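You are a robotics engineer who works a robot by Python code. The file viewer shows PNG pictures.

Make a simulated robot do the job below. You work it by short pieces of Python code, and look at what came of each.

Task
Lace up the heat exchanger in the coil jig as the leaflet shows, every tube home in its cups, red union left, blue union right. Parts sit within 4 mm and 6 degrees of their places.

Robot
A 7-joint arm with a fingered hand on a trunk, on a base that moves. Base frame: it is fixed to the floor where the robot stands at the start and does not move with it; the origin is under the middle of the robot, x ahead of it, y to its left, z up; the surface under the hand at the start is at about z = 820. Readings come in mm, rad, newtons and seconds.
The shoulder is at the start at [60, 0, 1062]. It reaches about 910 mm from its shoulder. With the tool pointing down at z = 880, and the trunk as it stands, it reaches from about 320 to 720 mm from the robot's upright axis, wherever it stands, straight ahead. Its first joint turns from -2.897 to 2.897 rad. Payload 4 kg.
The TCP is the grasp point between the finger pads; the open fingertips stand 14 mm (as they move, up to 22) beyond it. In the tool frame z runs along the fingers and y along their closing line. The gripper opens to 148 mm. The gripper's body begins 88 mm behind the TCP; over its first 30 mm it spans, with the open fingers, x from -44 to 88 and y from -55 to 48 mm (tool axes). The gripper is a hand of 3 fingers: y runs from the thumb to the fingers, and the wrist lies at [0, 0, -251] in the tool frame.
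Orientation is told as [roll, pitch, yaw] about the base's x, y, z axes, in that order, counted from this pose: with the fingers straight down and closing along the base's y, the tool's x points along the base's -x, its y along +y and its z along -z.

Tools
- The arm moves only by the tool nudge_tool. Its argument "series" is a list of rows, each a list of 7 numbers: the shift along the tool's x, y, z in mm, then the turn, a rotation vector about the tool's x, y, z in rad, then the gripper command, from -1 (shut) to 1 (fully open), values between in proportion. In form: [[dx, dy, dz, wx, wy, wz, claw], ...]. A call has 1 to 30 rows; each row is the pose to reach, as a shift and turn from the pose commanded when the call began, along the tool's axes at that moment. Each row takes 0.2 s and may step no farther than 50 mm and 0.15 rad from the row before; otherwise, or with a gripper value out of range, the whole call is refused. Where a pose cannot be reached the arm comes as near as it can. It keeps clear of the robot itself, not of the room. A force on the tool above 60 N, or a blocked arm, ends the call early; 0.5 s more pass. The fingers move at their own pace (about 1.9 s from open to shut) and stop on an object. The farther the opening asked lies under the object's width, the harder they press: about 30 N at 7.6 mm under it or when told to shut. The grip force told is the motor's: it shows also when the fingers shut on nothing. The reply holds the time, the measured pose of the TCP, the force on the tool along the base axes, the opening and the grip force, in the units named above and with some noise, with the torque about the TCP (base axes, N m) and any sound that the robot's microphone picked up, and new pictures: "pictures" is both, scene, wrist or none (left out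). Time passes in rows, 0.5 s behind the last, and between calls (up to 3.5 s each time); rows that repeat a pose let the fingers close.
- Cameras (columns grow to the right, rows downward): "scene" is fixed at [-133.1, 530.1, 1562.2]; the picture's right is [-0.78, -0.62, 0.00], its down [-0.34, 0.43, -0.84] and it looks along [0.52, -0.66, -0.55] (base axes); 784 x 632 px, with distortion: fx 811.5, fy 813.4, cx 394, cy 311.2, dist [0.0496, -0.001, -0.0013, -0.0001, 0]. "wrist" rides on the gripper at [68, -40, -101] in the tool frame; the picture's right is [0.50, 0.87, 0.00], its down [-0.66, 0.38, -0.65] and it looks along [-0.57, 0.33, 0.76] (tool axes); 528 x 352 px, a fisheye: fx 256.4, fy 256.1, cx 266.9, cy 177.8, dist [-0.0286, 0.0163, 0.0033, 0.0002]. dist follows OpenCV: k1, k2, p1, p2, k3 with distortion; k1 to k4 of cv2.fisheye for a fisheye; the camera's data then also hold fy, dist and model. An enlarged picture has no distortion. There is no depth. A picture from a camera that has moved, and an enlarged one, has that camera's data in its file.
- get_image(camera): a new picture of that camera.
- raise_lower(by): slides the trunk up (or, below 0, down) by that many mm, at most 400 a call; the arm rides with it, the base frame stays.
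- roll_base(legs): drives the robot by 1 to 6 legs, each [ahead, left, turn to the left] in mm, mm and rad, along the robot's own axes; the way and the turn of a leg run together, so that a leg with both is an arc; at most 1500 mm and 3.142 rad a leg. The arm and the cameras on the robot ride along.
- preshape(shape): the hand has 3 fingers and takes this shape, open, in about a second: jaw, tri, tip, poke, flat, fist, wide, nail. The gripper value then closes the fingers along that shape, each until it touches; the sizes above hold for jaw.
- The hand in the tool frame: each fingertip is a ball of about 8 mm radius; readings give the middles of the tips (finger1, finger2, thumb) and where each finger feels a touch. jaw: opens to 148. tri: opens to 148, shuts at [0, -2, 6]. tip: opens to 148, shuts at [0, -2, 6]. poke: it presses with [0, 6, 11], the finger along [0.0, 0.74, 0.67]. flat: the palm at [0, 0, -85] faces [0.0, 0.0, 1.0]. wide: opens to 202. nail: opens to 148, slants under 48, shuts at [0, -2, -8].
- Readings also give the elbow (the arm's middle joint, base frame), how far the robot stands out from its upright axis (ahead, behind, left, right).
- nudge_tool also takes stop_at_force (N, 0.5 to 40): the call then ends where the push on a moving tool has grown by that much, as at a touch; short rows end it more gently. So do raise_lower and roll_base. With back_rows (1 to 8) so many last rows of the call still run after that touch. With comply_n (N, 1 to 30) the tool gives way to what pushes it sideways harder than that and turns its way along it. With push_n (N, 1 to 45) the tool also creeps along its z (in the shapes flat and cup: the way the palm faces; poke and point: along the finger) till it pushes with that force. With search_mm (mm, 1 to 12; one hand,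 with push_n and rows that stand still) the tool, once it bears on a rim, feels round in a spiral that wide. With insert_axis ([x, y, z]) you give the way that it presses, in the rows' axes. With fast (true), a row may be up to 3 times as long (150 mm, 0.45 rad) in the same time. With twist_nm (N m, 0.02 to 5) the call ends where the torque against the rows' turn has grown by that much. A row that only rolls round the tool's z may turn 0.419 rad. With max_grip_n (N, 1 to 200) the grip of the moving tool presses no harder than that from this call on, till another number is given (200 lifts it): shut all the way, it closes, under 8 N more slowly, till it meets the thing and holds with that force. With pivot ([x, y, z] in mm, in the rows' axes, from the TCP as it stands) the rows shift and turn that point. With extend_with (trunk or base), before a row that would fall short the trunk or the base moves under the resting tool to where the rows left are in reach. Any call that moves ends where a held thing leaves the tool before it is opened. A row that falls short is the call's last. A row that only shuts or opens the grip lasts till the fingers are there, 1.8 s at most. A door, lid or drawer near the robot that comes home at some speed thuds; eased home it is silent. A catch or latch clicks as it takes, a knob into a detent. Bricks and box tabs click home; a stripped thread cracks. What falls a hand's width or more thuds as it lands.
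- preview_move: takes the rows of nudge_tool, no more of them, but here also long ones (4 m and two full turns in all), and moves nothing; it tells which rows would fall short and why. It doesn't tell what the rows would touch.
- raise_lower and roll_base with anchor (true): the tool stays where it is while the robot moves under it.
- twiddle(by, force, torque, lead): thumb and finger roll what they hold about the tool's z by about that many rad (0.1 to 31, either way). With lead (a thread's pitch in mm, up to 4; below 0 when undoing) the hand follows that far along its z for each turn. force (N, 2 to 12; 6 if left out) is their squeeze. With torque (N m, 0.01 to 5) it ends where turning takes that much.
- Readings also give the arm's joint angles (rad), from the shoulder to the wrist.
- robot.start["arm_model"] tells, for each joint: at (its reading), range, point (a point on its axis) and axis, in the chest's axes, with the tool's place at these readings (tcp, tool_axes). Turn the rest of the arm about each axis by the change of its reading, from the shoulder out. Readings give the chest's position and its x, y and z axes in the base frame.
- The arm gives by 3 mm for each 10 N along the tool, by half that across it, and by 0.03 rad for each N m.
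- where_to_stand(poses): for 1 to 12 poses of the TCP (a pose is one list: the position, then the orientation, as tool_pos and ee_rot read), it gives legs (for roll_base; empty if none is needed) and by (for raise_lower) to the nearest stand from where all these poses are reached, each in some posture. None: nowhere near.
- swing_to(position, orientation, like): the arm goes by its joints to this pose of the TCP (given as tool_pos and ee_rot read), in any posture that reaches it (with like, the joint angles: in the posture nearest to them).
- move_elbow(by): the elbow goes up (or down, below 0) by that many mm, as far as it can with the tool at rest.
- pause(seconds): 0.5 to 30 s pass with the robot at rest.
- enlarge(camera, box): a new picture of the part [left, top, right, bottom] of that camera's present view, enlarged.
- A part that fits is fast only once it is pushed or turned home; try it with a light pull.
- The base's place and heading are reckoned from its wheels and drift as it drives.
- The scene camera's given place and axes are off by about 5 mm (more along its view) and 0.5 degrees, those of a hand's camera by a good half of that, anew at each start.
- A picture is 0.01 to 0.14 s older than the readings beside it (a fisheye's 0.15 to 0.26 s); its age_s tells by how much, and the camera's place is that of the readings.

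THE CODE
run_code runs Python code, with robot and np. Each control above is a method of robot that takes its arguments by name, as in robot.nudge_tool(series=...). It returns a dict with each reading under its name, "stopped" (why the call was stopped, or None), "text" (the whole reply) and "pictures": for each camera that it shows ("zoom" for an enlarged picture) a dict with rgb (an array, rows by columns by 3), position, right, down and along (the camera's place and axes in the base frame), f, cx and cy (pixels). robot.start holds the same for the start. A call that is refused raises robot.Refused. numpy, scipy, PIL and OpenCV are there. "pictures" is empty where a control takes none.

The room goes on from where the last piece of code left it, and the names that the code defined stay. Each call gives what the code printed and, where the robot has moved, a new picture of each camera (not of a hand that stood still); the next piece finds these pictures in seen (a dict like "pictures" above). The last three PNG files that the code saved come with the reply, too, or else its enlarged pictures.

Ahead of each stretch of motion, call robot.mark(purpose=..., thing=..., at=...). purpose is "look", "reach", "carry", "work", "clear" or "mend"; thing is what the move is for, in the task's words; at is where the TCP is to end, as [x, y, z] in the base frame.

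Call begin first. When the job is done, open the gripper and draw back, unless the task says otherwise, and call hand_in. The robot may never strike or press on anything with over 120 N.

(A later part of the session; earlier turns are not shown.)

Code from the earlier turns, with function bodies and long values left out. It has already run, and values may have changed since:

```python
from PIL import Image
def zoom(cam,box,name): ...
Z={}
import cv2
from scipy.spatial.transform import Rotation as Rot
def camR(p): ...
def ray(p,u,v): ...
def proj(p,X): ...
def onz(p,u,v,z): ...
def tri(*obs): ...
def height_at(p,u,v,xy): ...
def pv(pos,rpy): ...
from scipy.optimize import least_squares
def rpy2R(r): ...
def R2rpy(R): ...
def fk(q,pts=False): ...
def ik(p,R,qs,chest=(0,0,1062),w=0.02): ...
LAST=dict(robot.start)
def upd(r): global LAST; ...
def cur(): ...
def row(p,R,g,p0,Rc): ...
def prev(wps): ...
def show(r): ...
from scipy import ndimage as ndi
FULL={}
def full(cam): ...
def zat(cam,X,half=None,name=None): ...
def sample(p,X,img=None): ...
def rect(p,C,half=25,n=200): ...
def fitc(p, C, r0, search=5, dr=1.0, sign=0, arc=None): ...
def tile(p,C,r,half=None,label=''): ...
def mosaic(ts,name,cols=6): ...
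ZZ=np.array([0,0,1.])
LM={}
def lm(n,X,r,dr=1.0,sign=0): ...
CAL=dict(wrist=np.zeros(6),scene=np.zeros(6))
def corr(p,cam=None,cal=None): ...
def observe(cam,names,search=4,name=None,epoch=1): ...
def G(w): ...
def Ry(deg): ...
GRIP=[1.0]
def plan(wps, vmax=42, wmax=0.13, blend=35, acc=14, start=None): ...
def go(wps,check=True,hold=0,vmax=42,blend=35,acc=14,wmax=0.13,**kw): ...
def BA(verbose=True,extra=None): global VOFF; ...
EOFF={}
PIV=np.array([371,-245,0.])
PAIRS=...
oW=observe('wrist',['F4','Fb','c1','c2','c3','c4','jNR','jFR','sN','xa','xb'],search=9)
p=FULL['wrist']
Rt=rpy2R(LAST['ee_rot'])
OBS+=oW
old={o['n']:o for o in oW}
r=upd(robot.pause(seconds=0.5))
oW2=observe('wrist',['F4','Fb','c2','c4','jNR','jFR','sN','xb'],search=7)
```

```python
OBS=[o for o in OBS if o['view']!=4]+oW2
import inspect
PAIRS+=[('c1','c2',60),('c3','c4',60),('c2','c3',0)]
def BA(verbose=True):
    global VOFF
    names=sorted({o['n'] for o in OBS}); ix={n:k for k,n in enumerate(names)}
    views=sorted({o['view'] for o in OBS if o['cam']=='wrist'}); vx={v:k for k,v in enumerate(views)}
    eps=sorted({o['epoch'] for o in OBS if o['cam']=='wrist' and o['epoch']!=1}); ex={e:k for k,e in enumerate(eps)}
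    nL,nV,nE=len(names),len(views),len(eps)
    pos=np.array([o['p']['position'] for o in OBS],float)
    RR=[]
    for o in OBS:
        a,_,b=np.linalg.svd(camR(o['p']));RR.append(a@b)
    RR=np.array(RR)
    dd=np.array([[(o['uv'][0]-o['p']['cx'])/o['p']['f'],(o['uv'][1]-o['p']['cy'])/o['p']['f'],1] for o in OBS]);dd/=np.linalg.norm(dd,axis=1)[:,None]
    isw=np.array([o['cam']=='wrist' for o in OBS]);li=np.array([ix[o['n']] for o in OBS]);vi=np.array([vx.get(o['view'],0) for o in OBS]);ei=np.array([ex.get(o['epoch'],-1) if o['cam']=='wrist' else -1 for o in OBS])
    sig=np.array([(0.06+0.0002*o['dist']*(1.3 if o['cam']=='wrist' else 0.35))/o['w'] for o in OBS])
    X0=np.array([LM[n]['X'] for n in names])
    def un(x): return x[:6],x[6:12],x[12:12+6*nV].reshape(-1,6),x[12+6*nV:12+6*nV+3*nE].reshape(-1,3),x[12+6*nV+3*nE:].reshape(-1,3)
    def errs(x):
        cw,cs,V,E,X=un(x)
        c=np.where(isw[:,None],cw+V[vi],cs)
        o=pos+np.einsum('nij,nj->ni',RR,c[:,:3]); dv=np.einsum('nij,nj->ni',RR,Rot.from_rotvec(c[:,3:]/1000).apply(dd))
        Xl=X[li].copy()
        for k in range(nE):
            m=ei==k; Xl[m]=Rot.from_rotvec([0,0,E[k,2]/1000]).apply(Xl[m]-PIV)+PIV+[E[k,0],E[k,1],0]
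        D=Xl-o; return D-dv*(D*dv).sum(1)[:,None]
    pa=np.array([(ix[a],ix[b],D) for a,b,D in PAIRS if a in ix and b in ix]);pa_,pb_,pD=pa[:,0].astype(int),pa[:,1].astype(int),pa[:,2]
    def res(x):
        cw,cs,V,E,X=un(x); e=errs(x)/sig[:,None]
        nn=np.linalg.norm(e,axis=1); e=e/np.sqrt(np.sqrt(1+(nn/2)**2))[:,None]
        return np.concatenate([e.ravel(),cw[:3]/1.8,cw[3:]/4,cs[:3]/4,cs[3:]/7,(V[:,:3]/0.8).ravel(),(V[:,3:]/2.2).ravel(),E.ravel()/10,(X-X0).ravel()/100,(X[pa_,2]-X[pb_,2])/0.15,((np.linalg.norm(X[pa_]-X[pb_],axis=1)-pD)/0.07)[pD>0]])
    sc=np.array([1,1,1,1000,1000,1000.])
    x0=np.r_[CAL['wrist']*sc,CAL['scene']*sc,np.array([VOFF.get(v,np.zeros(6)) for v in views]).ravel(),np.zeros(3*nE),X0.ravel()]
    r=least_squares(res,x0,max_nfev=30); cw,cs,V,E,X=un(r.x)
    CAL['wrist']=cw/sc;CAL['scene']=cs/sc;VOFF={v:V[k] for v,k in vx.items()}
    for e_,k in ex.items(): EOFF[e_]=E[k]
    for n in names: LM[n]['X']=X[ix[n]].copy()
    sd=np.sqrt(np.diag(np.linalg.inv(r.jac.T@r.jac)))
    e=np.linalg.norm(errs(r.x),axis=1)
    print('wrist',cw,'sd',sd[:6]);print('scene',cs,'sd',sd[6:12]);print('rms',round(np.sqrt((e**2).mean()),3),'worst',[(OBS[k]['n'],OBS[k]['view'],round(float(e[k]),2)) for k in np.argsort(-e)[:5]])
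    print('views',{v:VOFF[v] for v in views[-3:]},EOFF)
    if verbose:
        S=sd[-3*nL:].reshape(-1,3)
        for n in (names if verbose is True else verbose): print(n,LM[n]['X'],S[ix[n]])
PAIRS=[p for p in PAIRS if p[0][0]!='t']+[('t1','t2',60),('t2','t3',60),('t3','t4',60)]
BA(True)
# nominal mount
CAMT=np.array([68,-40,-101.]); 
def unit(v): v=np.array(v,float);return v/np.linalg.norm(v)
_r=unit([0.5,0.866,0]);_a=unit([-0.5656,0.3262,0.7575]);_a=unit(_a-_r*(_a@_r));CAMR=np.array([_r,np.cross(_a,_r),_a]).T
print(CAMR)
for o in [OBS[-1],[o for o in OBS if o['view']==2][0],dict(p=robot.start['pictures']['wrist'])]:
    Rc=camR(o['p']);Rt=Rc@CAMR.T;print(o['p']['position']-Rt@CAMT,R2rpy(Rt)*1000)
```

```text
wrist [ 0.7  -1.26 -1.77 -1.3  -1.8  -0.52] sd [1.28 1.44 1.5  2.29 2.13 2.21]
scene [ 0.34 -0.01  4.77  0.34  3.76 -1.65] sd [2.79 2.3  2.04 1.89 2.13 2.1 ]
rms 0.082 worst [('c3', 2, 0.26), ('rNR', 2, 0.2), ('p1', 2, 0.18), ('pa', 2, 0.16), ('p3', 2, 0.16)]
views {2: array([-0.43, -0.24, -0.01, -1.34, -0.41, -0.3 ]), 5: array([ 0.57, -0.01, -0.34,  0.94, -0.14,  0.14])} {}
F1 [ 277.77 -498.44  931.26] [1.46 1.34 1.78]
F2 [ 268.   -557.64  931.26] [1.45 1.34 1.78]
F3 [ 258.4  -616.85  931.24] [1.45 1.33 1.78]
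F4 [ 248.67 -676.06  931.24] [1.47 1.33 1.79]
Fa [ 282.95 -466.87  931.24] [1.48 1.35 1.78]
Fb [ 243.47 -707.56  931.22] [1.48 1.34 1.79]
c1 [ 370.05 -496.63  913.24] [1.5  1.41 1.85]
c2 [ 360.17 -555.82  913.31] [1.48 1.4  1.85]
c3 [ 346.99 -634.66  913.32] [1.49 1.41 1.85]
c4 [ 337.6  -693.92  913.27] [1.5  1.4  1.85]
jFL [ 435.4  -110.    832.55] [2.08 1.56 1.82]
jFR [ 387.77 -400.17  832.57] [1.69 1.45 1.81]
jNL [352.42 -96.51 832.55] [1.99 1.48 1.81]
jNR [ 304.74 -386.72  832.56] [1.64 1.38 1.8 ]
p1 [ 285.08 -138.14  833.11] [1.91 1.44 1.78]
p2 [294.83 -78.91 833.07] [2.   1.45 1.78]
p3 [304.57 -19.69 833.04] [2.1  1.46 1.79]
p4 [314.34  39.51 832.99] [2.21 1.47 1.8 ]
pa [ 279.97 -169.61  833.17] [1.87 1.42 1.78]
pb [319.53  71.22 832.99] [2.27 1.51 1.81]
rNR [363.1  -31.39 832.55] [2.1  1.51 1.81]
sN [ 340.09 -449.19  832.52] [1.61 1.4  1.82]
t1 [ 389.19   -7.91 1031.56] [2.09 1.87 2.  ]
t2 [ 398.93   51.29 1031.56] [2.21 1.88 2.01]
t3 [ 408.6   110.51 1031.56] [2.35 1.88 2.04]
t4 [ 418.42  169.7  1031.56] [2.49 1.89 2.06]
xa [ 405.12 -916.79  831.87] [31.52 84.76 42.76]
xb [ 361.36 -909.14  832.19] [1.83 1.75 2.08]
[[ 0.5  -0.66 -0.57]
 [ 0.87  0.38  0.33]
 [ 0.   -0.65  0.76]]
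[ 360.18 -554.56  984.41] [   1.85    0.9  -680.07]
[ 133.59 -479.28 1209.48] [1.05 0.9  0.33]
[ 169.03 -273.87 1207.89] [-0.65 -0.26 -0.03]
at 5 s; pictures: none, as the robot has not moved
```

```python
def orth(R):
    a,_,b=np.linalg.svd(R);return a@b
def tool_from_view(view):
    o=[o for o in OBS if o['view']==view][0]; V=VOFF[view]; Rc=orth(camR(o['p']))
    pc=o['p']['position']+Rc@V[:3]; Rc=Rc@Rot.from_rotvec(V[3:]/1000).as_matrix(); Rt=Rc@CAMR.T
    return pc-Rt@CAMT,Rt
EST=list(tool_from_view(5)); print(EST[0],R2rpy(EST[1])*1000)
def cur(): return np.array(EST[0]),np.array(EST[1])
def resync():
    EST[0]=np.array(LAST['tool_pos'],float);EST[1]=rpy2R(LAST['ee_rot'])
def run(rows,check=True,**kw):
    assert len(rows)<=30,len(rows)
    if check:
        pr=robot.preview_move(series=rows)
        if 'every row is in reach' not in pr['text']: raise RuntimeError(pr['text'])
    p0,Rc=cur()
    r=upd(robot.nudge_tool(series=rows,**kw)); GRIP[0]=rows[-1][6]; show(r)
    if r['stopped'] or 'push_n' in kw or 'comply_n' in kw: resync(); print(r['text'].split('t:')[0])
    else: EST[0]=p0+Rc@np.array(rows[-1][:3]);EST[1]=Rc@Rot.from_rotvec(rows[-1][3:6]).as_matrix()
    return r
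def go(wps,check=True,hold=0,then=None,vmax=42,blend=35,acc=14,wmax=0.13,**kw):
    rows=plan(wps,vmax=vmax,blend=blend,acc=acc,wmax=wmax)
    rows+= [rows[-1]]*hold
    if then is not None: rows+=[rows[-1][:6]+[float(g_)] for g_ in np.atleast_1d(then)]
    return run(rows,check,**kw)
JC=np.mean([LM[n]['X'] for n in ('jNL','jNR','jFL','jFR')],0)
U=unit(LM['jNL']['X']-LM['jNR']['X']+LM['jFL']['X']-LM['jFR']['X']);U[2]=0;N=np.array([U[1],-U[0],0]);print(JC,np.degrees(np.arctan2(U[0],U[1])))
R39=Ry(-39.3)
tgt=LM['c2']['X']-R39@[0,-2.3,0];tgt[2]=912.5
r=go([(tgt,R39,G(50))],vmax=25,acc=10,hold=1,then=[-1,-1],max_grip_n=25)
print(r['text'])
```

```text
[ 359.94 -553.96  984.59] [   1.37    1.71 -680.27]
[ 370.08 -248.35  832.56] 9.326021213883097
{'stopped': None, 't': 8.2, 'tool_pos': [362.6, -555.5, 911.2], 'ee_rot': [0.002, 0.002, -0.683], 'wrist_force': [0.1, -0.1, 1.0], 'moment': [-0.06, 0.01, -0.02], 'finger_gap': 21.9, 'grip_force': 17.8, 'joint angles': [0.309, 0.653, -0.689, 1.672, 0.48, 0.995, -2.056], 'elbow': [236.3, -296.9, 1310.9], 'chest position': [-34.7, -206.0, 1061.8]}
t: 8.2
tool_pos: [362.6, -555.5, 911.2]
ee_rot: [0.002, 0.002, -0.683]
wrist_force: [0.1, -0.1, 1.0]
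mean force: [-0.16, -0.26, 0.13]
moment: [-0.06, 0.01, -0.02]
finger_gap: 21.9
grip_force: 17.8
shape: jaw
fingertips: [[14.1, 8.2, 4.7], [-16.2, 10.1, 6.4], [0.0, -19.1, 6.1]]
touch: [[10.2, 5.0, 5.3], [-12.8, 6.4, 5.9], [-1.1, -15.3, 5.6]]
joint angles: [0.309, 0.653, -0.689, 1.672, 0.48, 0.995, -2.056]
elbow: [236.3, -296.9, 1310.9]
joints allow a turn about the tool's z of: [5.411, -2.094]
trunk travel left (down, up): [-497.0, 93.0]
robot x, y, heading: [-36.9, -202.3, -0.001]
stands out: [459.0, 319.0, 317.0, 405.0]
chest position: [-34.7, -206.0, 1061.8]
chest axes: [[1.0, -0.0008, -0.0001], [0.0008, 1.0, 0.0001], [0.0001, -0.0001, 1.0]]
at 8 s; pictures: scene, wrist
```

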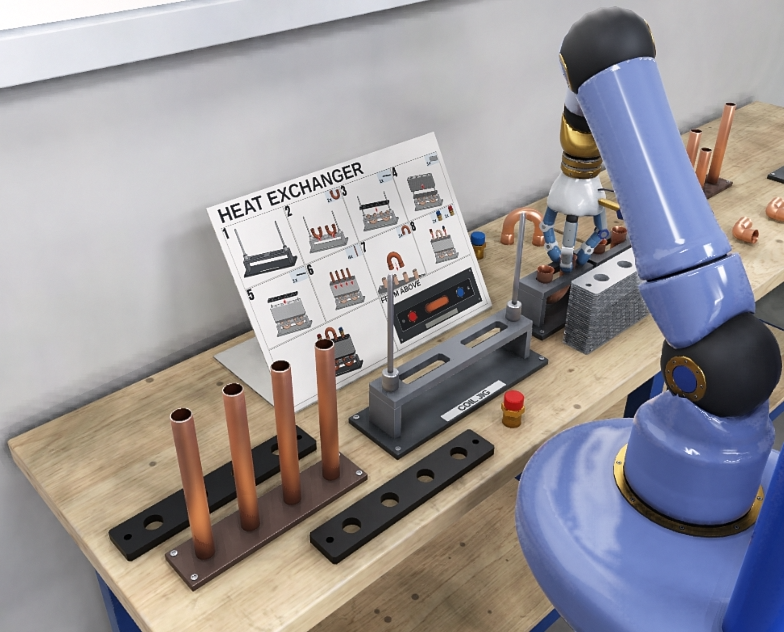

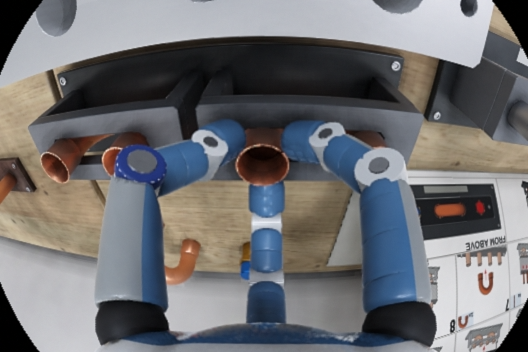

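```python
lm('sNR',LM['sN']['X']-290*U,4,0.5,-1)
LM['sNR']['X']=onz(corr(full('wrist'),'wrist'),62,80,832.5)
for n in ('c1','c2','c3','c4'): LM[n]['r']=12.9;LM[n]['dr']=0.3
oW=observe('wrist',['c2','c4','sN','sNR','jFR','Fb','Fa'],search=4)
full('scene');zat('scene',[(360,-555,930)],name='s1');zat('wrist',[(360,-555,905)],half=70,name='w1');
```

```text
c2 [ 360.02 -555.82  913.31] [-0.15  0.    0.  ] 13.15
c4 [ 337.15 -691.82  913.27] [-0.45  2.1   0.  ] 12.4
sN [ 340.54 -450.29  832.52] [ 0.45 -1.1   0.  ] 3.85
sNR [ 294.42 -728.28  832.5 ] [ 1.05 -0.05  0.  ] 3.95
jFR [ 387.82 -401.67  832.57] [ 0.05 -1.5   0.  ] 3.9
Fb out
Fa out
at 8 s; pictures: obs_wrist.png, s1.png, w1.png
```

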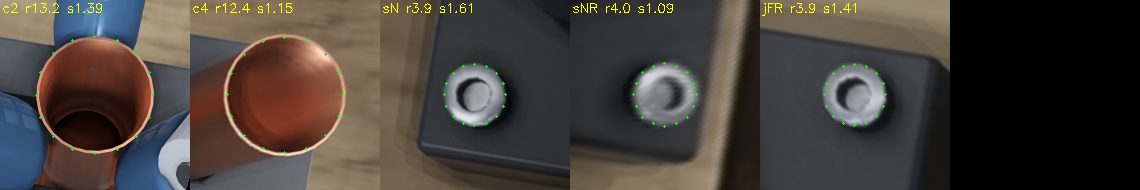

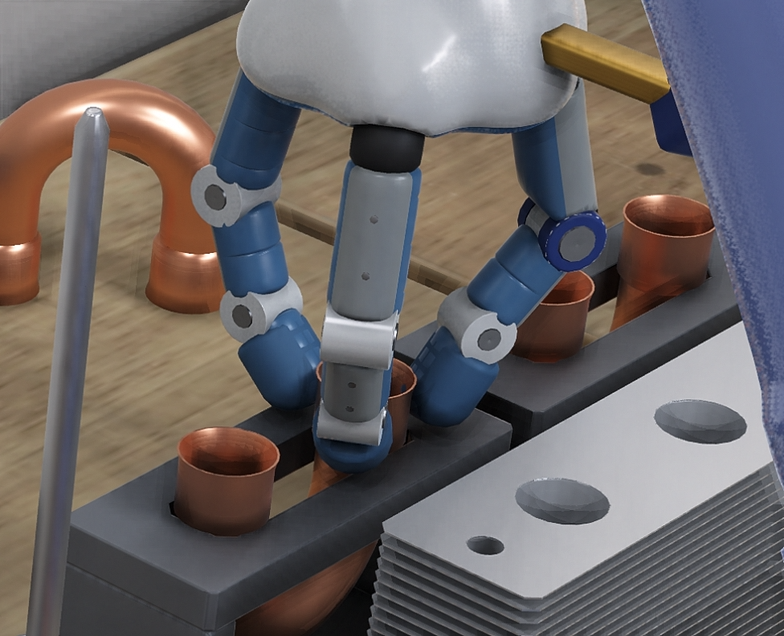

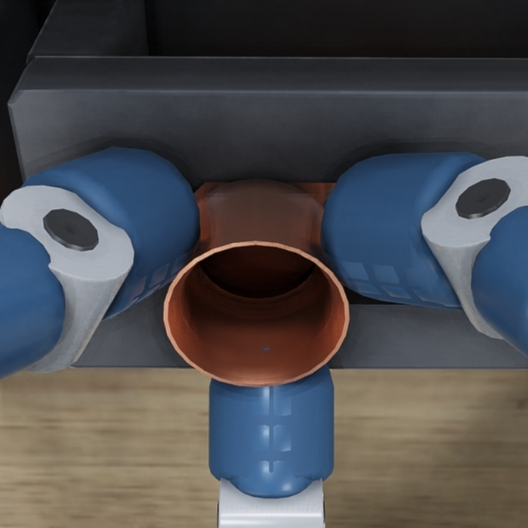

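```python
OBS+=[o for o in oW if o['n'] in('sN','sNR','jFR','c2')]
VG1=oW[0]['view']
def B(u,n,z): return np.array([JC[0],JC[1],0])+u*U+n*N+z*ZZ
def toB(X): D=np.array(X)-[JC[0],JC[1],0]; return np.array([D@U,D@N,D[2]])
def rectB(p,u0,n0,z,hu,hn,res=0.25,grid=10):
    us=np.arange(hu,-hu,-res)+u0;ns=np.arange(hn,-hn,-res)+n0
    X=np.array([JC[0],JC[1],z])+us[None,:,None]*U+ns[:,None,None]*N
    im=sample(p,X).clip(0,255).astype(np.uint8).copy()
    if grid:
        for u in np.arange(np.ceil((u0-hu)/grid)*grid,u0+hu,grid):
            x=int(round((u0+hu-u)/res)); cv2.line(im,(x,0),(x,6),(255,255,0),1)
            if round(u/grid)%2==0: cv2.putText(im,f'{u:.0f}',(x-12,18),0,0.38,(255,255,0),1)
            for n in np.arange(np.ceil((n0-hn)/grid)*grid,n0+hn,grid):
                y=int(round((n0+hn-n)/res)); cv2.circle(im,(x,y),1,(0,255,0),-1)
        for n in np.arange(np.ceil((n0-hn)/grid)*grid,n0+hn,grid):
            cv2.putText(im,f'{n:.0f}',(2,int(round((n0+hn-n)/res))+4),0,0.38,(255,255,0),1)
    return im
def viewcorr(z,view):
    V=VOFF[view]; return corr(z,'wrist',CAL['wrist']+np.r_[V[:3],V[3:]/1000])
zs=corr(zat('scene',[B(0,0,896)],half=100))
a=rectB(zs,0,0,896.5,150,35);b=rectB(viewcorr(Z['w2'],2),0,0,896.5,150,35)
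Image.fromarray(np.vstack([a,b])).save('r.png')
sd_=corr(Z['d'],'scene');w2=viewcorr(Z['w2'],2)
print('pin tips',toB(tri((sd_,187,42),(w2,400,509))[0]),toB(tri((corr(Z['s1'],'scene'),134,98),(w2,114,364))[0]))
for n in ('c1','c2','c3','c4','Fa','Fb','pa','pb','t1','t4'): print(n,toB(LM[n]['X']))
```

```text
pin tips [ 121.43    0.13 1067.14] [-121.9   -0.5 1066.4]
c1 [-245.     40.2   913.24]
c2 [-305.01   40.05  913.31]
c3 [-384.95   39.81  913.32]
c4 [-444.94   40.15  913.27]
Fa [-229.75  -50.57  931.24]
Fb [-473.66  -50.52  931.22]
pa [  63.1  -101.68  833.17]
pb [ 307.16 -101.67  832.99]
t1 [ 240.36  -20.11 1031.56]
t4 [ 420.36  -20.04 1031.56]
at 8 s; pictures: r.png
```

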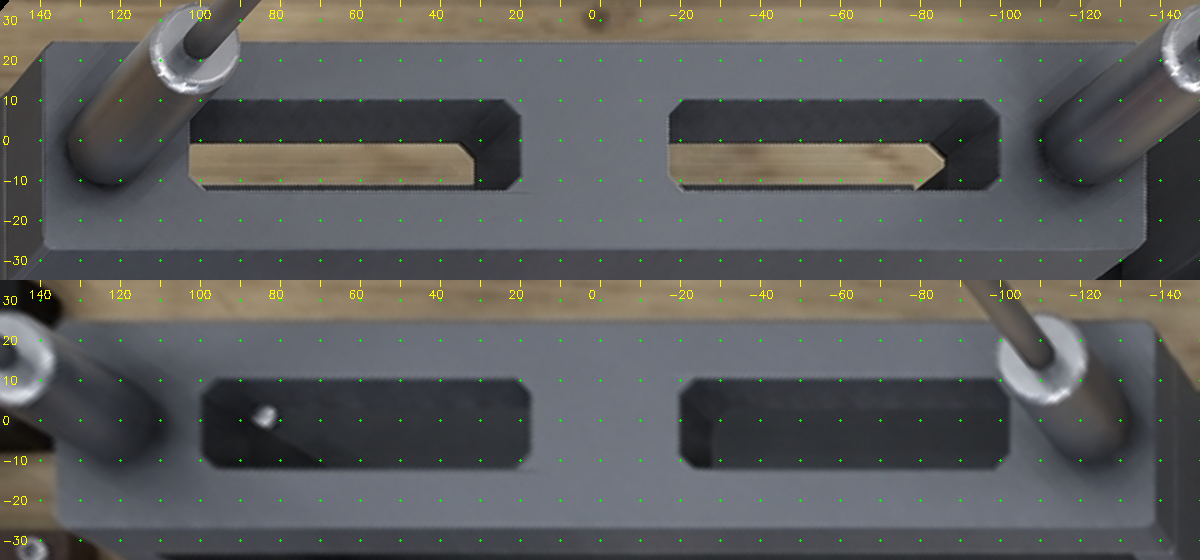

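```python
BA(False)
JC=np.mean([LM[n]['X'] for n in ('jNL','jNR','jFL','jFR')],0)
U=unit(LM['jNL']['X']-LM['jNR']['X']+LM['jFL']['X']-LM['jFR']['X']);U[2]=0;N=np.array([U[1],-U[0],0])
pv_,Rv=tool_from_view(VG1);print(pv_,R2rpy(Rv)*1000,EST[0],'cup in tool',Rv.T@(LM['c2']['X']-pv_))
p0,Rc=cur(); off=p0-LM['c2']['X']
robot.mark(purpose='carry',thing='first lower return bend',at=list(B(30,0,913.3)+off))
rows=plan([(p0+[0,0,70],Rc,-1)],vmax=18,acc=7)
r=run(rows)
r=go([(B(-285,25,1025)+off,Rc,-1),(B(-190,-105,1025)+off,Rc,-1),(B(-50,-105,1025)+off,Rc,-1),(B(30,0,1015)+off,Rc,-1),(B(30,0,980)+off,Rc,-1)],hold=2,vmax=36,acc=10)
```

```text
wrist [ 0.32 -1.29 -1.87 -0.91 -1.28 -0.37] sd [1.23 1.42 1.48 2.23 2.05 2.11]
scene [ 0.34  0.06  5.09  0.2   3.8  -1.88] sd [2.77 2.3  2.01 1.79 2.07 2.  ]
rms 0.081 worst [('c3', 2, 0.25), ('rNR', 2, 0.2), ('p1', 2, 0.19), ('p3', 2, 0.16), ('pa', 2, 0.16)]
views {2: array([-0.48, -0.34,  0.29, -1.38, -0.77, -0.39]), 5: array([ 0.61, -0.09,  0.22,  0.66, -0.64, -0.14]), 6: array([-0.07,  0.18, -0.88,  0.44,  1.03,  0.42])} {}
[ 362.21 -553.75  911.99] [   2.57    2.79 -680.85] [ 361.63 -554.04  912.5 ] cup in tool [-0.07 -3.07 -0.87]
{'stopped': None, 't': 10.1, 'tool_pos': [360.7, -556.9, 982.3], 'ee_rot': [0.0, 0.002, -0.681], 'wrist_force': [-0.3, 0.1, -1.3], 'moment': [-0.06, -0.01, -0.02], 'finger_gap': 22.6, 'grip_force': 25.2, 'joint angles': [0.291, 0.559, -0.726, 1.581, 0.394, 1.155, -1.995], 'elbow': [210.4, -287.2, 1333.3], 'chest position': [-34.7, -206.0, 1061.9]}
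{'stopped': None, 't': 14.2, 'tool_pos': [377.6, -217.2, 978.9], 'ee_rot': [0.0, 0.002, -0.681], 'wrist_force': [-0.4, 0.0, -1.8], 'moment': [-0.03, -0.03, 0.01], 'finger_gap': 22.5, 'grip_force': 25.2, 'joint angles': [-0.274, 0.113, -0.33, 2.103, 0.047, 0.934, -0.972], 'elbow': [95.8, -197.2, 1393.4], 'chest position': [-34.7, -205.9, 1062.4]}
at 14 s; pictures: scene, wrist
```

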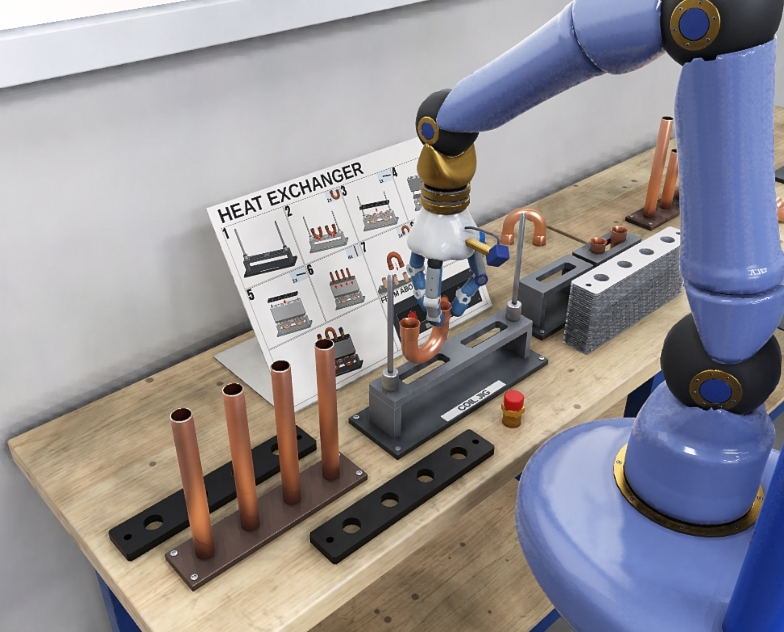

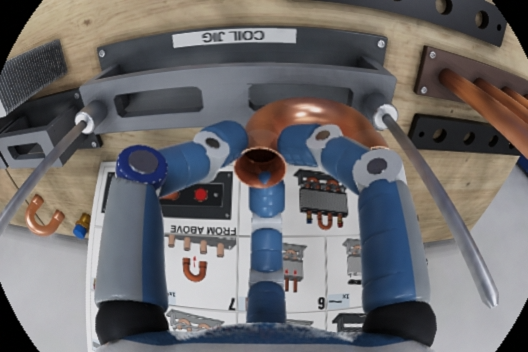

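```python
lm('h_in',B(30,0,979.5),12.9,0.4);lm('h_out',B(90,0,978),12.9,0.4)
lm('rFR',LM['rNR']['X']+44*N,4,0.5,-1)
oW=observe('wrist',['jNL','jNR','rNR','rFR','sN','p2','p3','p4','h_in'],search=5)
oS=observe('scene',['h_in','h_out'],search=8)
zs=zat('scene',[B(60,0,945)],name='s1')
```

```text
jNL [352.82 -98.39 832.07] [ 0.3 -1.6  0. ] 3.9
jNR [ 305.56 -387.26  832.09] [ 0.7 -0.2  0. ] 3.95
rNR [363.45 -33.45 832.07] [ 0.25 -1.8   0.  ] 3.9
rFR [406.82 -40.48 832.07] [ 0.2 -1.7  0. ] 3.95
sN [ 340.7  -449.57  832.03] [0.45 0.   0.  ] 3.9
p2 out
p3 out
p4 [314.67  36.85 832.53] [ 0.25 -2.4   0.  ] 11.4
h_in [ 377.56 -221.1   979.5 ] [ 2.5  -2.05  0.  ] 12.7
h_in [ 377.51 -222.6   979.5 ] [ 2.45 -3.55  0.  ] 12.45
h_out [ 387.67 -164.79  978.  ] [ 2.9  -4.95  0.  ] 12.95
at 14 s; pictures: obs_wrist.png, obs_scene.png, s1.png
```

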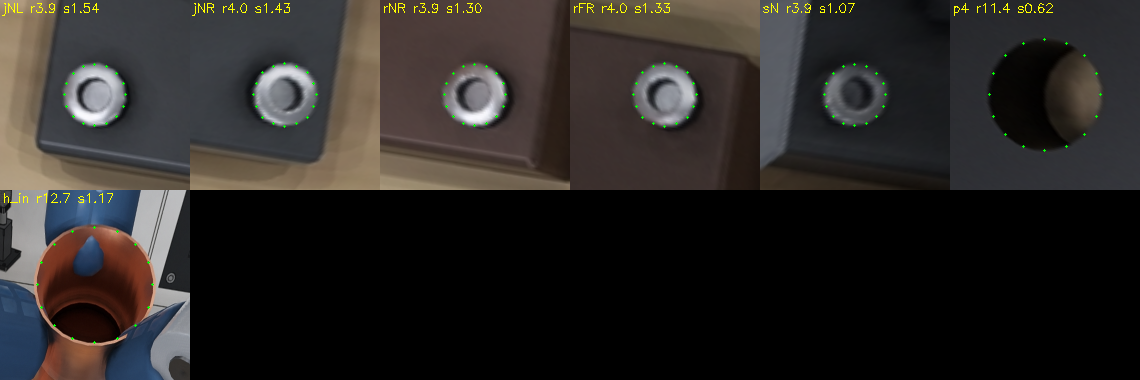

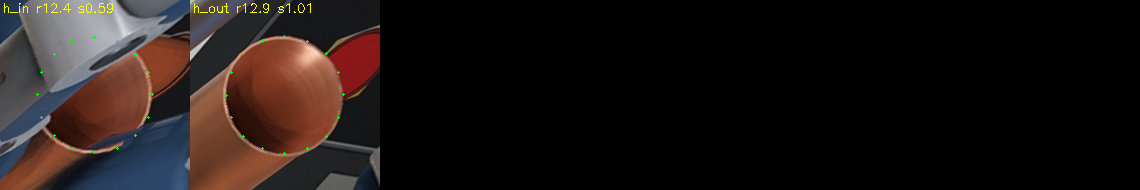

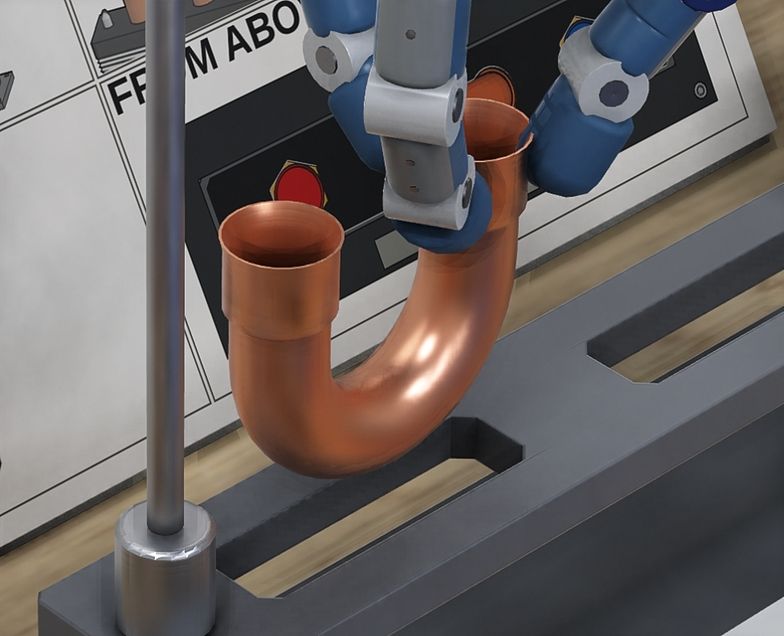

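```python
PAIRS+=[('rNR','rFR',0),('sN','sNR',0)]
def frame():
    global JC,U,N
    JC=np.mean([LM[n]['X'] for n in ('jNL','jNR','jFL','jFR')],0)
    U=unit(LM['jNL']['X']-LM['jNR']['X']+LM['jFL']['X']-LM['jFR']['X']);U[2]=0;N=np.array([U[1],-U[0],0])
def addobs(ol,skip=()):
    global OBS
    OBS+=[o for o in ol if not o['n'].startswith('h_') and o['n'] not in skip]
addobs(oW);BA(False);frame();VW=oW[0]['view']
def oc(o): return (viewcorr(o['p'],o['view']) if o['cam']=='wrist' else corr(o['p'],'scene'),*o['uv'])
def get(ol,n): return [o for o in ol if o['n']==n][0]
Xi,e_=tri(oc(get(oW,'h_in')),oc(get(oS,'h_in')));print('in',toB(Xi),e_)
o_,d_=ray(*oc(get(oS,'h_out')))
def ray_at_dist(o_,d_,X,D,near):
    b=d_@(o_-X);c=(o_-X)@(o_-X)-D*D; s=np.sqrt(b*b-c); c_=[o_+(-b+k*s)*d_ for k in(1,-1)]
    return min(c_,key=lambda x:np.linalg.norm(x-near))
Xo=ray_at_dist(o_,d_,Xi,60,Xi+60*U);print('out',toB(Xo))
pv_,Rv=tool_from_view(VW);print(toB(pv_),R2rpy(Rv)*1000,toB(EST[0]),R2rpy(EST[1])*1000,'cup in tool',Rv.T@(Xi-pv_))
def draw(p,pts,name=None,im=None,col=(0,255,0)):
    im=p['rgb'].copy() if im is None else im
    for u,v in proj(p,pts):
        if abs(u)<5000 and abs(v)<5000: cv2.circle(im,(int(round(u)),int(round(v))),1,col,-1)
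    if name: Image.fromarray(im).save(name+'.png')
    return im
def bend_sil(p,A,Bb,dn,depth=25,r=11):
    ax=unit(Bb-A);dn=unit(dn-ax*(dn@ax));M=(A+Bb)/2+dn*depth;out=[]
    for t in np.linspace(0,np.pi,25):
        c=M+30*(np.cos(t)*ax+np.sin(t)*dn);tg=-np.sin(t)*ax+np.cos(t)*dn;s=unit(np.cross(tg,c-p['position']));out+=[c+r*s,c-r*s]
    return np.array(out)
zsc=corr(zs);draw(zsc,bend_sil(zsc,Xi,Xo,-ZZ),'s1')
zw=viewcorr(zat('wrist',[B(55,0,940)],half=85),VW);draw(zw,bend_sil(zw,Xi,Xo,-ZZ),'w1');
```

```text
wrist [ 0.18 -1.36 -1.98 -0.38 -1.82  0.19] sd [1.21 1.41 1.47 2.16 1.73 1.84]
scene [ 0.07 -0.14  5.71  0.01  4.32 -1.72] sd [2.45 2.25 1.87 1.75 1.82 1.74]
rms 0.082 worst [('c3', 2, 0.26), ('rNR', 2, 0.25), ('pa', 2, 0.17), ('p1', 2, 0.17), ('p3', 2, 0.16)]
views {5: array([ 0.36, -0.22,  0.55,  0.47, -0.61, -0.39]), 6: array([-0.29,  0.06, -0.68,  0.4 ,  0.56,  0.25]), 7: array([ 0.46,  0.35, -0.76,  0.49,  0.2 ,  0.62])} {}
in [ 29.17   1.08 981.3 ] [0.23 0.23]
out [ 89.16  -0.05 981.16]
[ 33.2    2.78 978.69] [   1.14    0.91 -680.75] [ 32.83   0.81 979.64] [   0.      0.   -685.91] cup in tool [-0.51 -4.35 -2.62]
at 14 s; pictures: s1.png, w1.png
```

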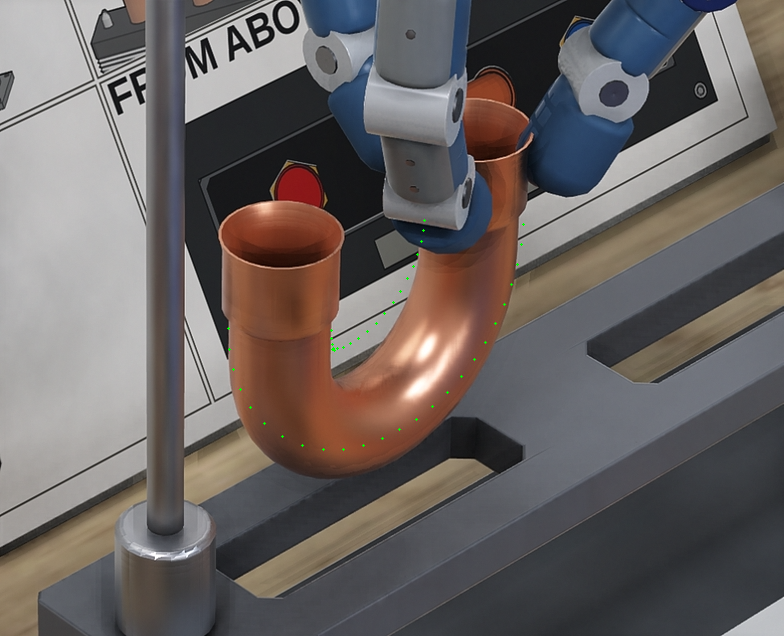

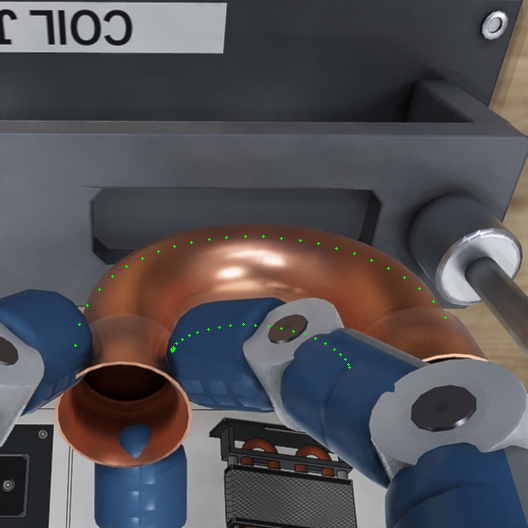

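```python
def edge_resid(p,pts,nrm,rng=3.0,step=0.1,img=None):
    # offset (mm) of strongest colour edge along nrm
    t=np.arange(-rng,rng+1e-6,step); X=pts[:,None,:]+t[None,:,None]*nrm[:,None,:]
    I=np.sqrt(sample(p,X).clip(0)+4); g=np.linalg.norm(ndi.gaussian_filter1d(I,1.5,axis=1,order=1),axis=2)
    k=g.argmax(1); return t[k],g.max(1)
def bend_pts(p,A,Bb,dn,depth,r):
    S=bend_sil(p,A,Bb,dn,depth,r);a,b=S[0::2],S[1::2];n=(a-b)/(2*r)
    return S,np.stack([n,-n],1).reshape(-1,3)
for z_ in (zsc,zw):
    S,Nn=bend_pts(z_,Xi,Xo,-ZZ,34,11);t,g=edge_resid(z_,S,Nn);print(t[0::2],t[1::2],sep='\n')
draw(zsc,bend_sil(zsc,Xi,Xo,-ZZ,34),'s1');draw(zw,bend_sil(zw,Xi,Xo,-ZZ,34),'w1');
```

```text
[0.  0.2 0.2 0.2 0.4 0.5 0.9 1.1 2.9 2.9 0.8 1.4 0.8 0.9 2.8 2.3 1.3 1.  1.1 2.8 1.4 1.1 1.1 2.4 1.1]
[-0.1 -0.2 -0.4 -0.4 -0.4 -0.6 -0.8 -0.7 -0.7 -1.8 -1.9 -0.8 -0.7 -0.8 -1.  -0.8  2.7 -1.2 -1.3 -1.2  0.1 -1.2 -1.3 -0.6 -1.1]
[-2.4 -2.8 -2.4 -1.9  1.2  2.8  2.8 -0.4  0.8 -0.8 -2.8 -2.4 -2.2 -2.1 -2.2 -2.2 -1.8 -1.1 -0.4  0.5  0.9  0.9  0.6  0.4  0.5]
[ 1.8  0.7  0.4  0.5  0.5  0.4  0.2  0.1  0.1 -0.3 -0.3 -0.4 -0.5 -0.5 -0.7 -0.8 -0.9 -1.6 -1.6 -1.  -0.9 -1.  -1.  -0.9 -2.3]
at 14 s; pictures: s1.png, w1.png
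```

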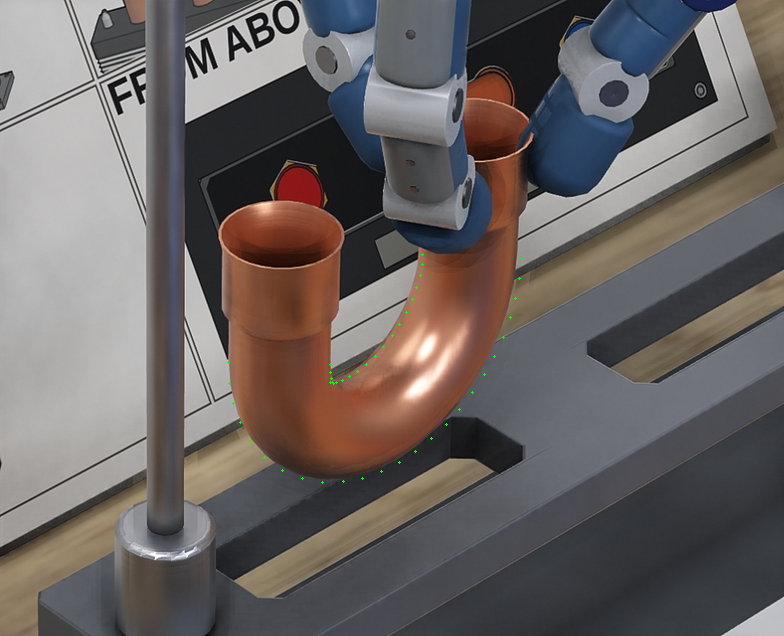

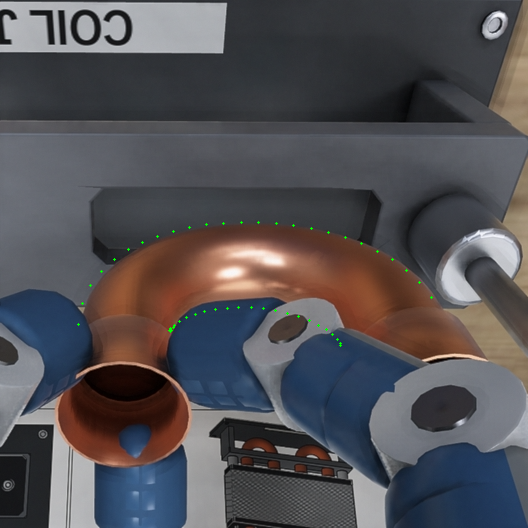

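```python
def moved(dp,rv=(0,0,0),about=None,base=None):
    p0,Rc=base or cur(); about=p0 if about is None else np.array(about); Rd=Rot.from_rotvec(rv).as_matrix()
    return about+Rd@(p0-about)+dp,Rd@Rc
M=(Xi+Xo)/2
pa_,Ra=moved(0.4*U-0.6*N,(0,0,-0.015),M)
r=go([(pa_-[0,0,6],Ra,-1),(pa_-[0,0,69.5],Ra,-1)],vmax=8,acc=4,blend=2,hold=2,stop_at_force=7)
print(r['text'])
```

```text
{'stopped': None, 't': 18.1, 'tool_pos': [375.7, -217.0, 910.7], 'ee_rot': [-0.002, 0.0, -0.7], 'wrist_force': [-1.2, 0.7, 4.3], 'moment': [0.0, 0.03, 0.03], 'finger_gap': 22.3, 'grip_force': 24.5, 'joint angles': [-0.246, 0.244, -0.309, 2.194, 0.112, 0.719, -1.011], 'elbow': [136.5, -188.3, 1382.7], 'chest position': [-35.4, -206.1, 1062.2]}
t: 18.1
tool_pos: [375.7, -217.0, 910.7]
ee_rot: [-0.002, 0.0, -0.7]
wrist_force: [-1.2, 0.7, 4.3]
mean force: [-0.95, 0.57, 4.39]
moment: [0.0, 0.03, 0.03]
finger_gap: 22.3
grip_force: 24.5
shape: jaw
fingertips: [[13.2, 7.1, 4.9], [-15.4, 9.6, 5.0], [0.3, -19.4, 6.4]]
touch: [[9.7, 4.7, 4.8], [-12.8, 6.3, 5.0], [-0.6, -15.1, 6.3]]
joint angles: [-0.246, 0.244, -0.309, 2.194, 0.112, 0.719, -1.011]
elbow: [136.5, -188.3, 1382.7]
joints allow a turn about the tool's z of: [4.887, -2.094]
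trunk travel left (down, up): [-497.0, 93.0]
robot x, y, heading: [-36.9, -202.3, -0.001]
stands out: [473.0, 320.0, 317.0, 315.0]
chest position: [-35.4, -206.1, 1062.2]
chest axes: [[1.0, -0.0008, 0.0002], [0.0008, 1.0, -0.0001], [-0.0002, 0.0001, 1.0]]
at 18 s; pictures: scene, wrist
```

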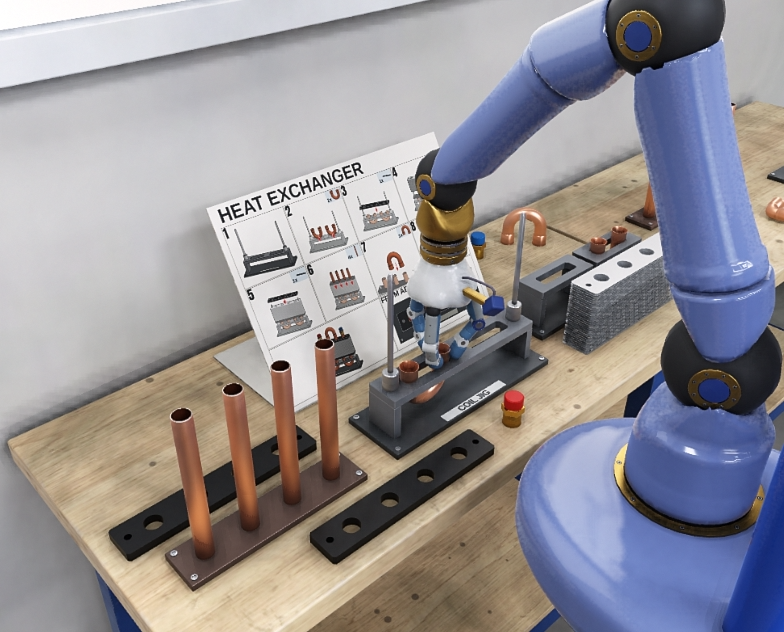

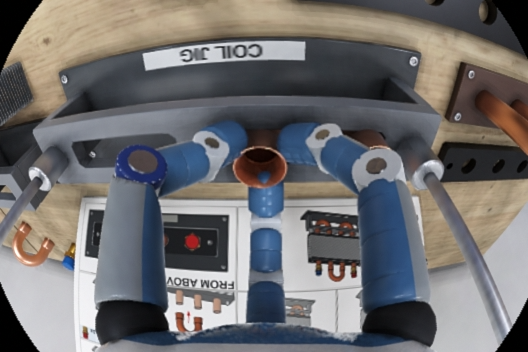

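```python
p0,Rc=cur()
robot.mark(purpose='clear',thing='first lower return bend',at=list(p0+[0,0,40]))
g50=G(52)
r=run([[0,0,0,0,0,0,g50]],check=False)
tgt=LM['c3']['X']-R39@[0,-3,0];tgt[2]=912.8
robot.mark(purpose='reach',thing='second lower return bend',at=list(tgt))
r=go([(p0+[0,0,62],Rc,g50),(B(-50,-105,985),R39,g50),(B(-190,-105,985),R39,g50),(tgt+[0,0,65],R39,g50),(tgt,R39,g50)],vmax=38,acc=10,blend=30,hold=2,then=[-1,-1])
print(r['fingertips'],r['touch'])
```

```text
{'stopped': None, 't': 20.3, 'tool_pos': [375.7, -216.9, 910.5], 'ee_rot': [-0.002, 0.002, -0.7], 'wrist_force': [0.1, 0.6, -0.4], 'moment': [0.02, -0.01, 0.04], 'finger_gap': 52.0, 'grip_force': 0.1, 'joint angles': [-0.244, 0.244, -0.309, 2.194, 0.113, 0.719, -1.012], 'elbow': [136.5, -188.3, 1382.7], 'chest position': [-35.1, -206.2, 1062.1]}
{'stopped': None, 't': 26.8, 'tool_pos': [347.9, -635.6, 913.2], 'ee_rot': [-0.003, 0.0, -0.691], 'wrist_force': [-1.3, 0.2, 0.6], 'moment': [-0.06, 0.03, 0.0], 'finger_gap': 23.6, 'grip_force': 17.3, 'joint angles': [0.51, 0.785, -0.66, 1.426, 0.503, 1.101, -2.135], 'elbow': [237.8, -352.9, 1279.9], 'chest position': [-35.1, -206.3, 1062.5]}
[[14.6, 7.6, 4.9], [-17.9, 10.1, 5.9], [0.4, -18.8, 5.8]] [[10.5, 5.7, 5.2], [-13.0, 6.9, 4.3], [-1.3, -13.7, 5.0]]
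at 27 s; pictures: scene, wrist
```

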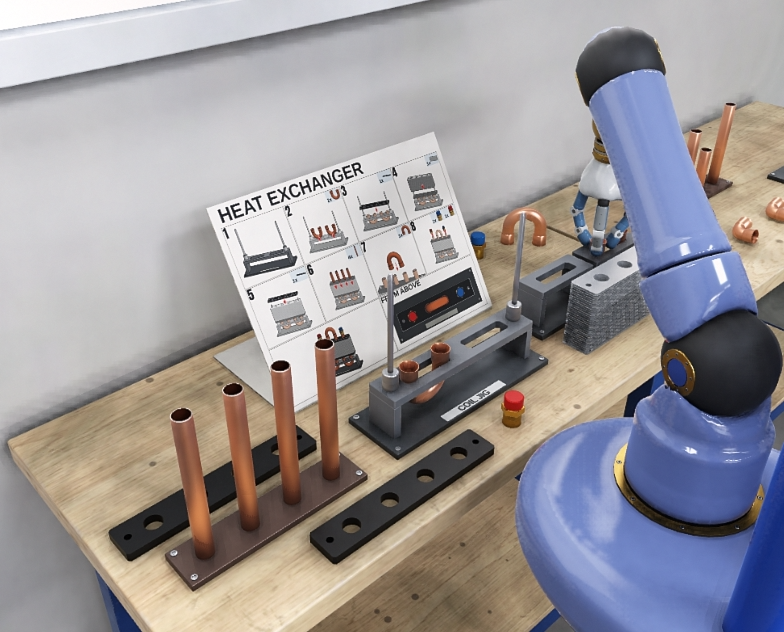

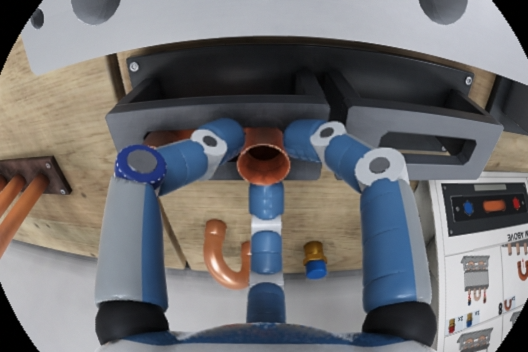

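```python
lm('b1',B(90,0,913),12.9,0.3);lm('b2',B(30,0,913),12.9,0.3)
oS=observe('scene',['b1','b2'],search=4)
for o in oS: print(o['n'],toB(onz(*oc(o),913)))
oW=observe('wrist',['c3','sN','sNR','xa','xb','Fb'],search=4)
addobs(oW,skip=('c3',));VB=oW[0]['view']
Z['blue_w']=zat('wrist',[(567,-606,845)],name='w1');Z['top_w']=zat('wrist',[(531,-706,850)],half=55)
p0,Rc=cur(); off=p0-LM['c3']['X']
robot.mark(purpose='carry',thing='second lower return bend',at=list(B(-30,0,913.3)+off))
r=run(plan([(p0+[0,0,72],Rc,-1)],vmax=18,acc=7))
off=off-1.0*N
r=go([(B(-365,30,1030)+off,Rc,-1),(B(-200,-105,1030)+off,Rc,-1),(B(-28,-105,1025)+off,Rc,-1),(B(-30,0,1015)+off,Rc,-1),(B(-30,0,982)+off,Rc,-1)],hold=2,vmax=36,acc=10)
```

```text
b1 [ 383.9  -160.03  913.  ] [-0.95  0.35  0.  ] 12.65
b2 [ 375.19 -219.53  913.  ] [0.1  0.05 0.  ] 12.65
b1 [ 90.19  -0.99 913.  ]
b2 [ 30.07   0.09 913.  ]
c3 [ 346.42 -634.97  912.56] [-0.55  0.55  0.  ] 13.2
sN [ 339.71 -450.13  831.73] [-0.4 -0.1  0. ] 3.9
sNR [ 293.34 -729.18  831.73] [-0.15  0.8   0.  ] 3.9
xa [ 402.31 -913.8   831.52] [-2.3  3.   0. ] 3.95
xb [ 359.39 -907.11  831.29] [-1.85  3.15  0.  ] 3.95
Fb [ 243.26 -706.73  930.53] [-0.15  1.65  0.  ] 4.4
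{'stopped': None, 't': 28.6, 'tool_pos': [349.6, -635.1, 985.3], 'ee_rot': [-0.003, 0.0, -0.691], 'wrist_force': [-0.3, -0.3, -1.3], 'moment': [0.01, 0.0, -0.03], 'finger_gap': 24.3, 'grip_force': 24.8, 'joint angles': [0.511, 0.702, -0.681, 1.325, 0.436, 1.264, -2.086], 'elbow': [218.9, -342.2, 1301.8], 'chest position': [-35.1, -206.3, 1062.5]}
{'stopped': None, 't': 33.5, 'tool_pos': [366.6, -276.5, 981.3], 'ee_rot': [-0.003, 0.0, -0.691], 'wrist_force': [0.2, -0.2, -1.4], 'moment': [0.05, -0.01, 0.01], 'finger_gap': 24.7, 'grip_force': 24.8, 'joint angles': [-0.131, 0.099, -0.354, 2.112, 0.04, 0.939, -1.127], 'elbow': [90.9, -208.0, 1392.1], 'chest position': [-35.1, -206.2, 1062.4]}
at 33 s; pictures: scene, wrist, obs_scene.png, obs_wrist.png, w1.png
```

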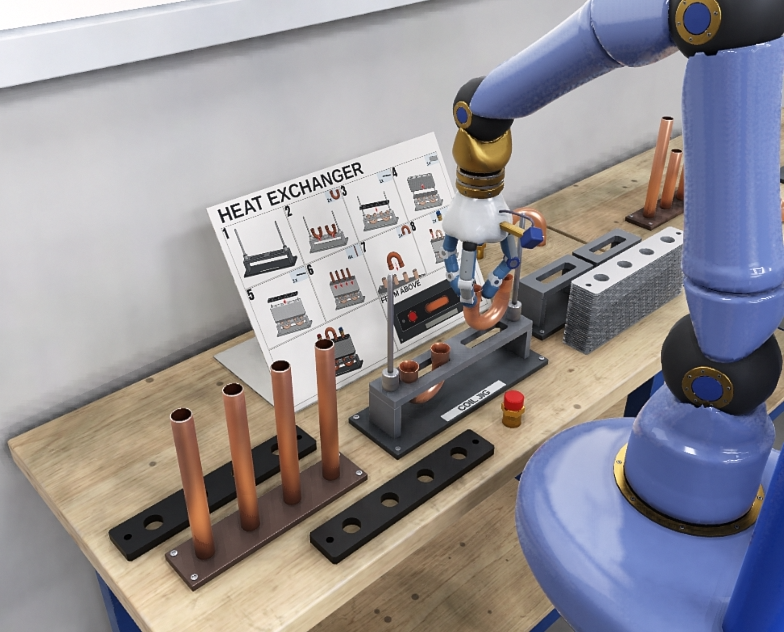

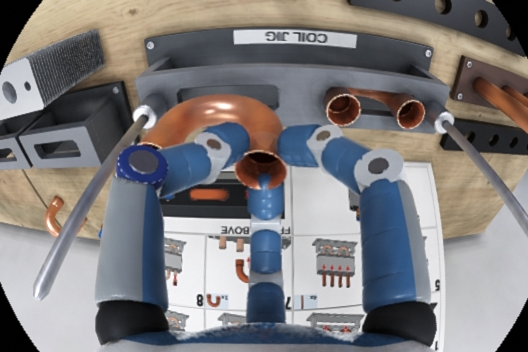

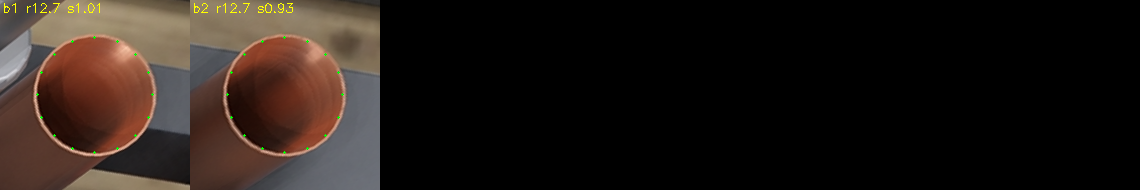

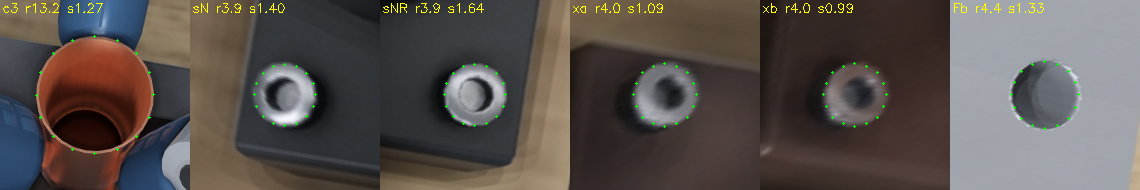

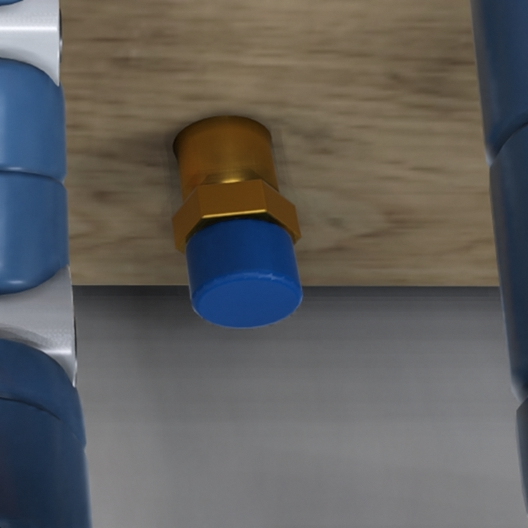

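```python
addobs(oS)
lm('h_in',B(-30,0,982),12.9,0.4)
oW=observe('wrist',['jNL','jNR','rNR','rFR','Fa','F1','b1','b2','h_in'],search=5)
addobs(oW);BA(['b1','b2']);frame();VW=oW[0]['view'];print(toB(LM['b1']['X']),toB(LM['b2']['X']))
full('scene')
zs=corr(zat('scene',[B(-60,0,945)]));zw=viewcorr(zat('wrist',[B(-55,0,945)],half=88),VW)
Xi=onz(*oc(get(oW,'h_in')),982);print(toB(Xi));Xo=Xi-60*U
draw(zs,bend_sil(zs,Xi,Xo,-ZZ,34),'s1');draw(zw,bend_sil(zw,Xi,Xo,-ZZ,34),'w1');
```

```text
jNL [352.1  -98.37 831.75] [-0.55 -1.    0.  ] 3.95
jNR [ 304.21 -388.81  831.78] [-0.6 -1.3  0. ] 3.95
rNR [362.68 -33.49 831.76] [-0.7 -1.3  0. ] 3.95
rFR [406.23 -40.53 831.76] [-0.75 -1.25  0.  ] 3.95
Fa [ 282.25 -468.93  930.54] [-0.75 -1.3   0.  ] 4.35
F1 [ 276.95 -500.42  930.56] [-0.85 -1.2   0.  ] 11.35
b1 [ 383.45 -162.28  913.  ] [-1.4 -1.9  0. ] 12.6
b2 [ 374.74 -221.38  913.  ] [-0.35 -1.8   0.  ] 12.6
h_in [ 367.79 -281.73  982.  ] [ 2.45 -2.95  0.  ] 12.45
wrist [ 0.38 -1.37 -2.07 -0.62 -1.74 -0.75] sd [1.16 1.39 1.45 2.04 1.48 1.56]
scene [ 0.38  0.02  5.84 -0.01  4.27 -1.93] sd [2.21 2.11 1.8  1.6  1.61 1.64]
rms 0.08 worst [('c3', 2, 0.26), ('rNR', 2, 0.22), ('pa', 2, 0.18), ('p3', 2, 0.16), ('p4', 2, 0.15)]
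views {7: array([ 0.4 ,  0.17, -0.75,  1.18, -0.17,  0.98]), 10: array([-0.28,  0.67, -0.5 , -0.84, -0.67, -1.95]), 11: array([0.7 , 0.11, 0.35, 0.51, 0.88, 1.03])} {}
b1 [ 384.16 -160.81  912.21] [1.43 1.22 1.72]
b2 [ 375.35 -220.21  912.34] [1.38 1.21 1.73]
[ 89.52  -0.27 912.21] [ 29.47   0.69 912.34]
[-31.43   3.29 982.  ]
at 33 s; pictures: obs_wrist.png, s1.png, w1.png
```

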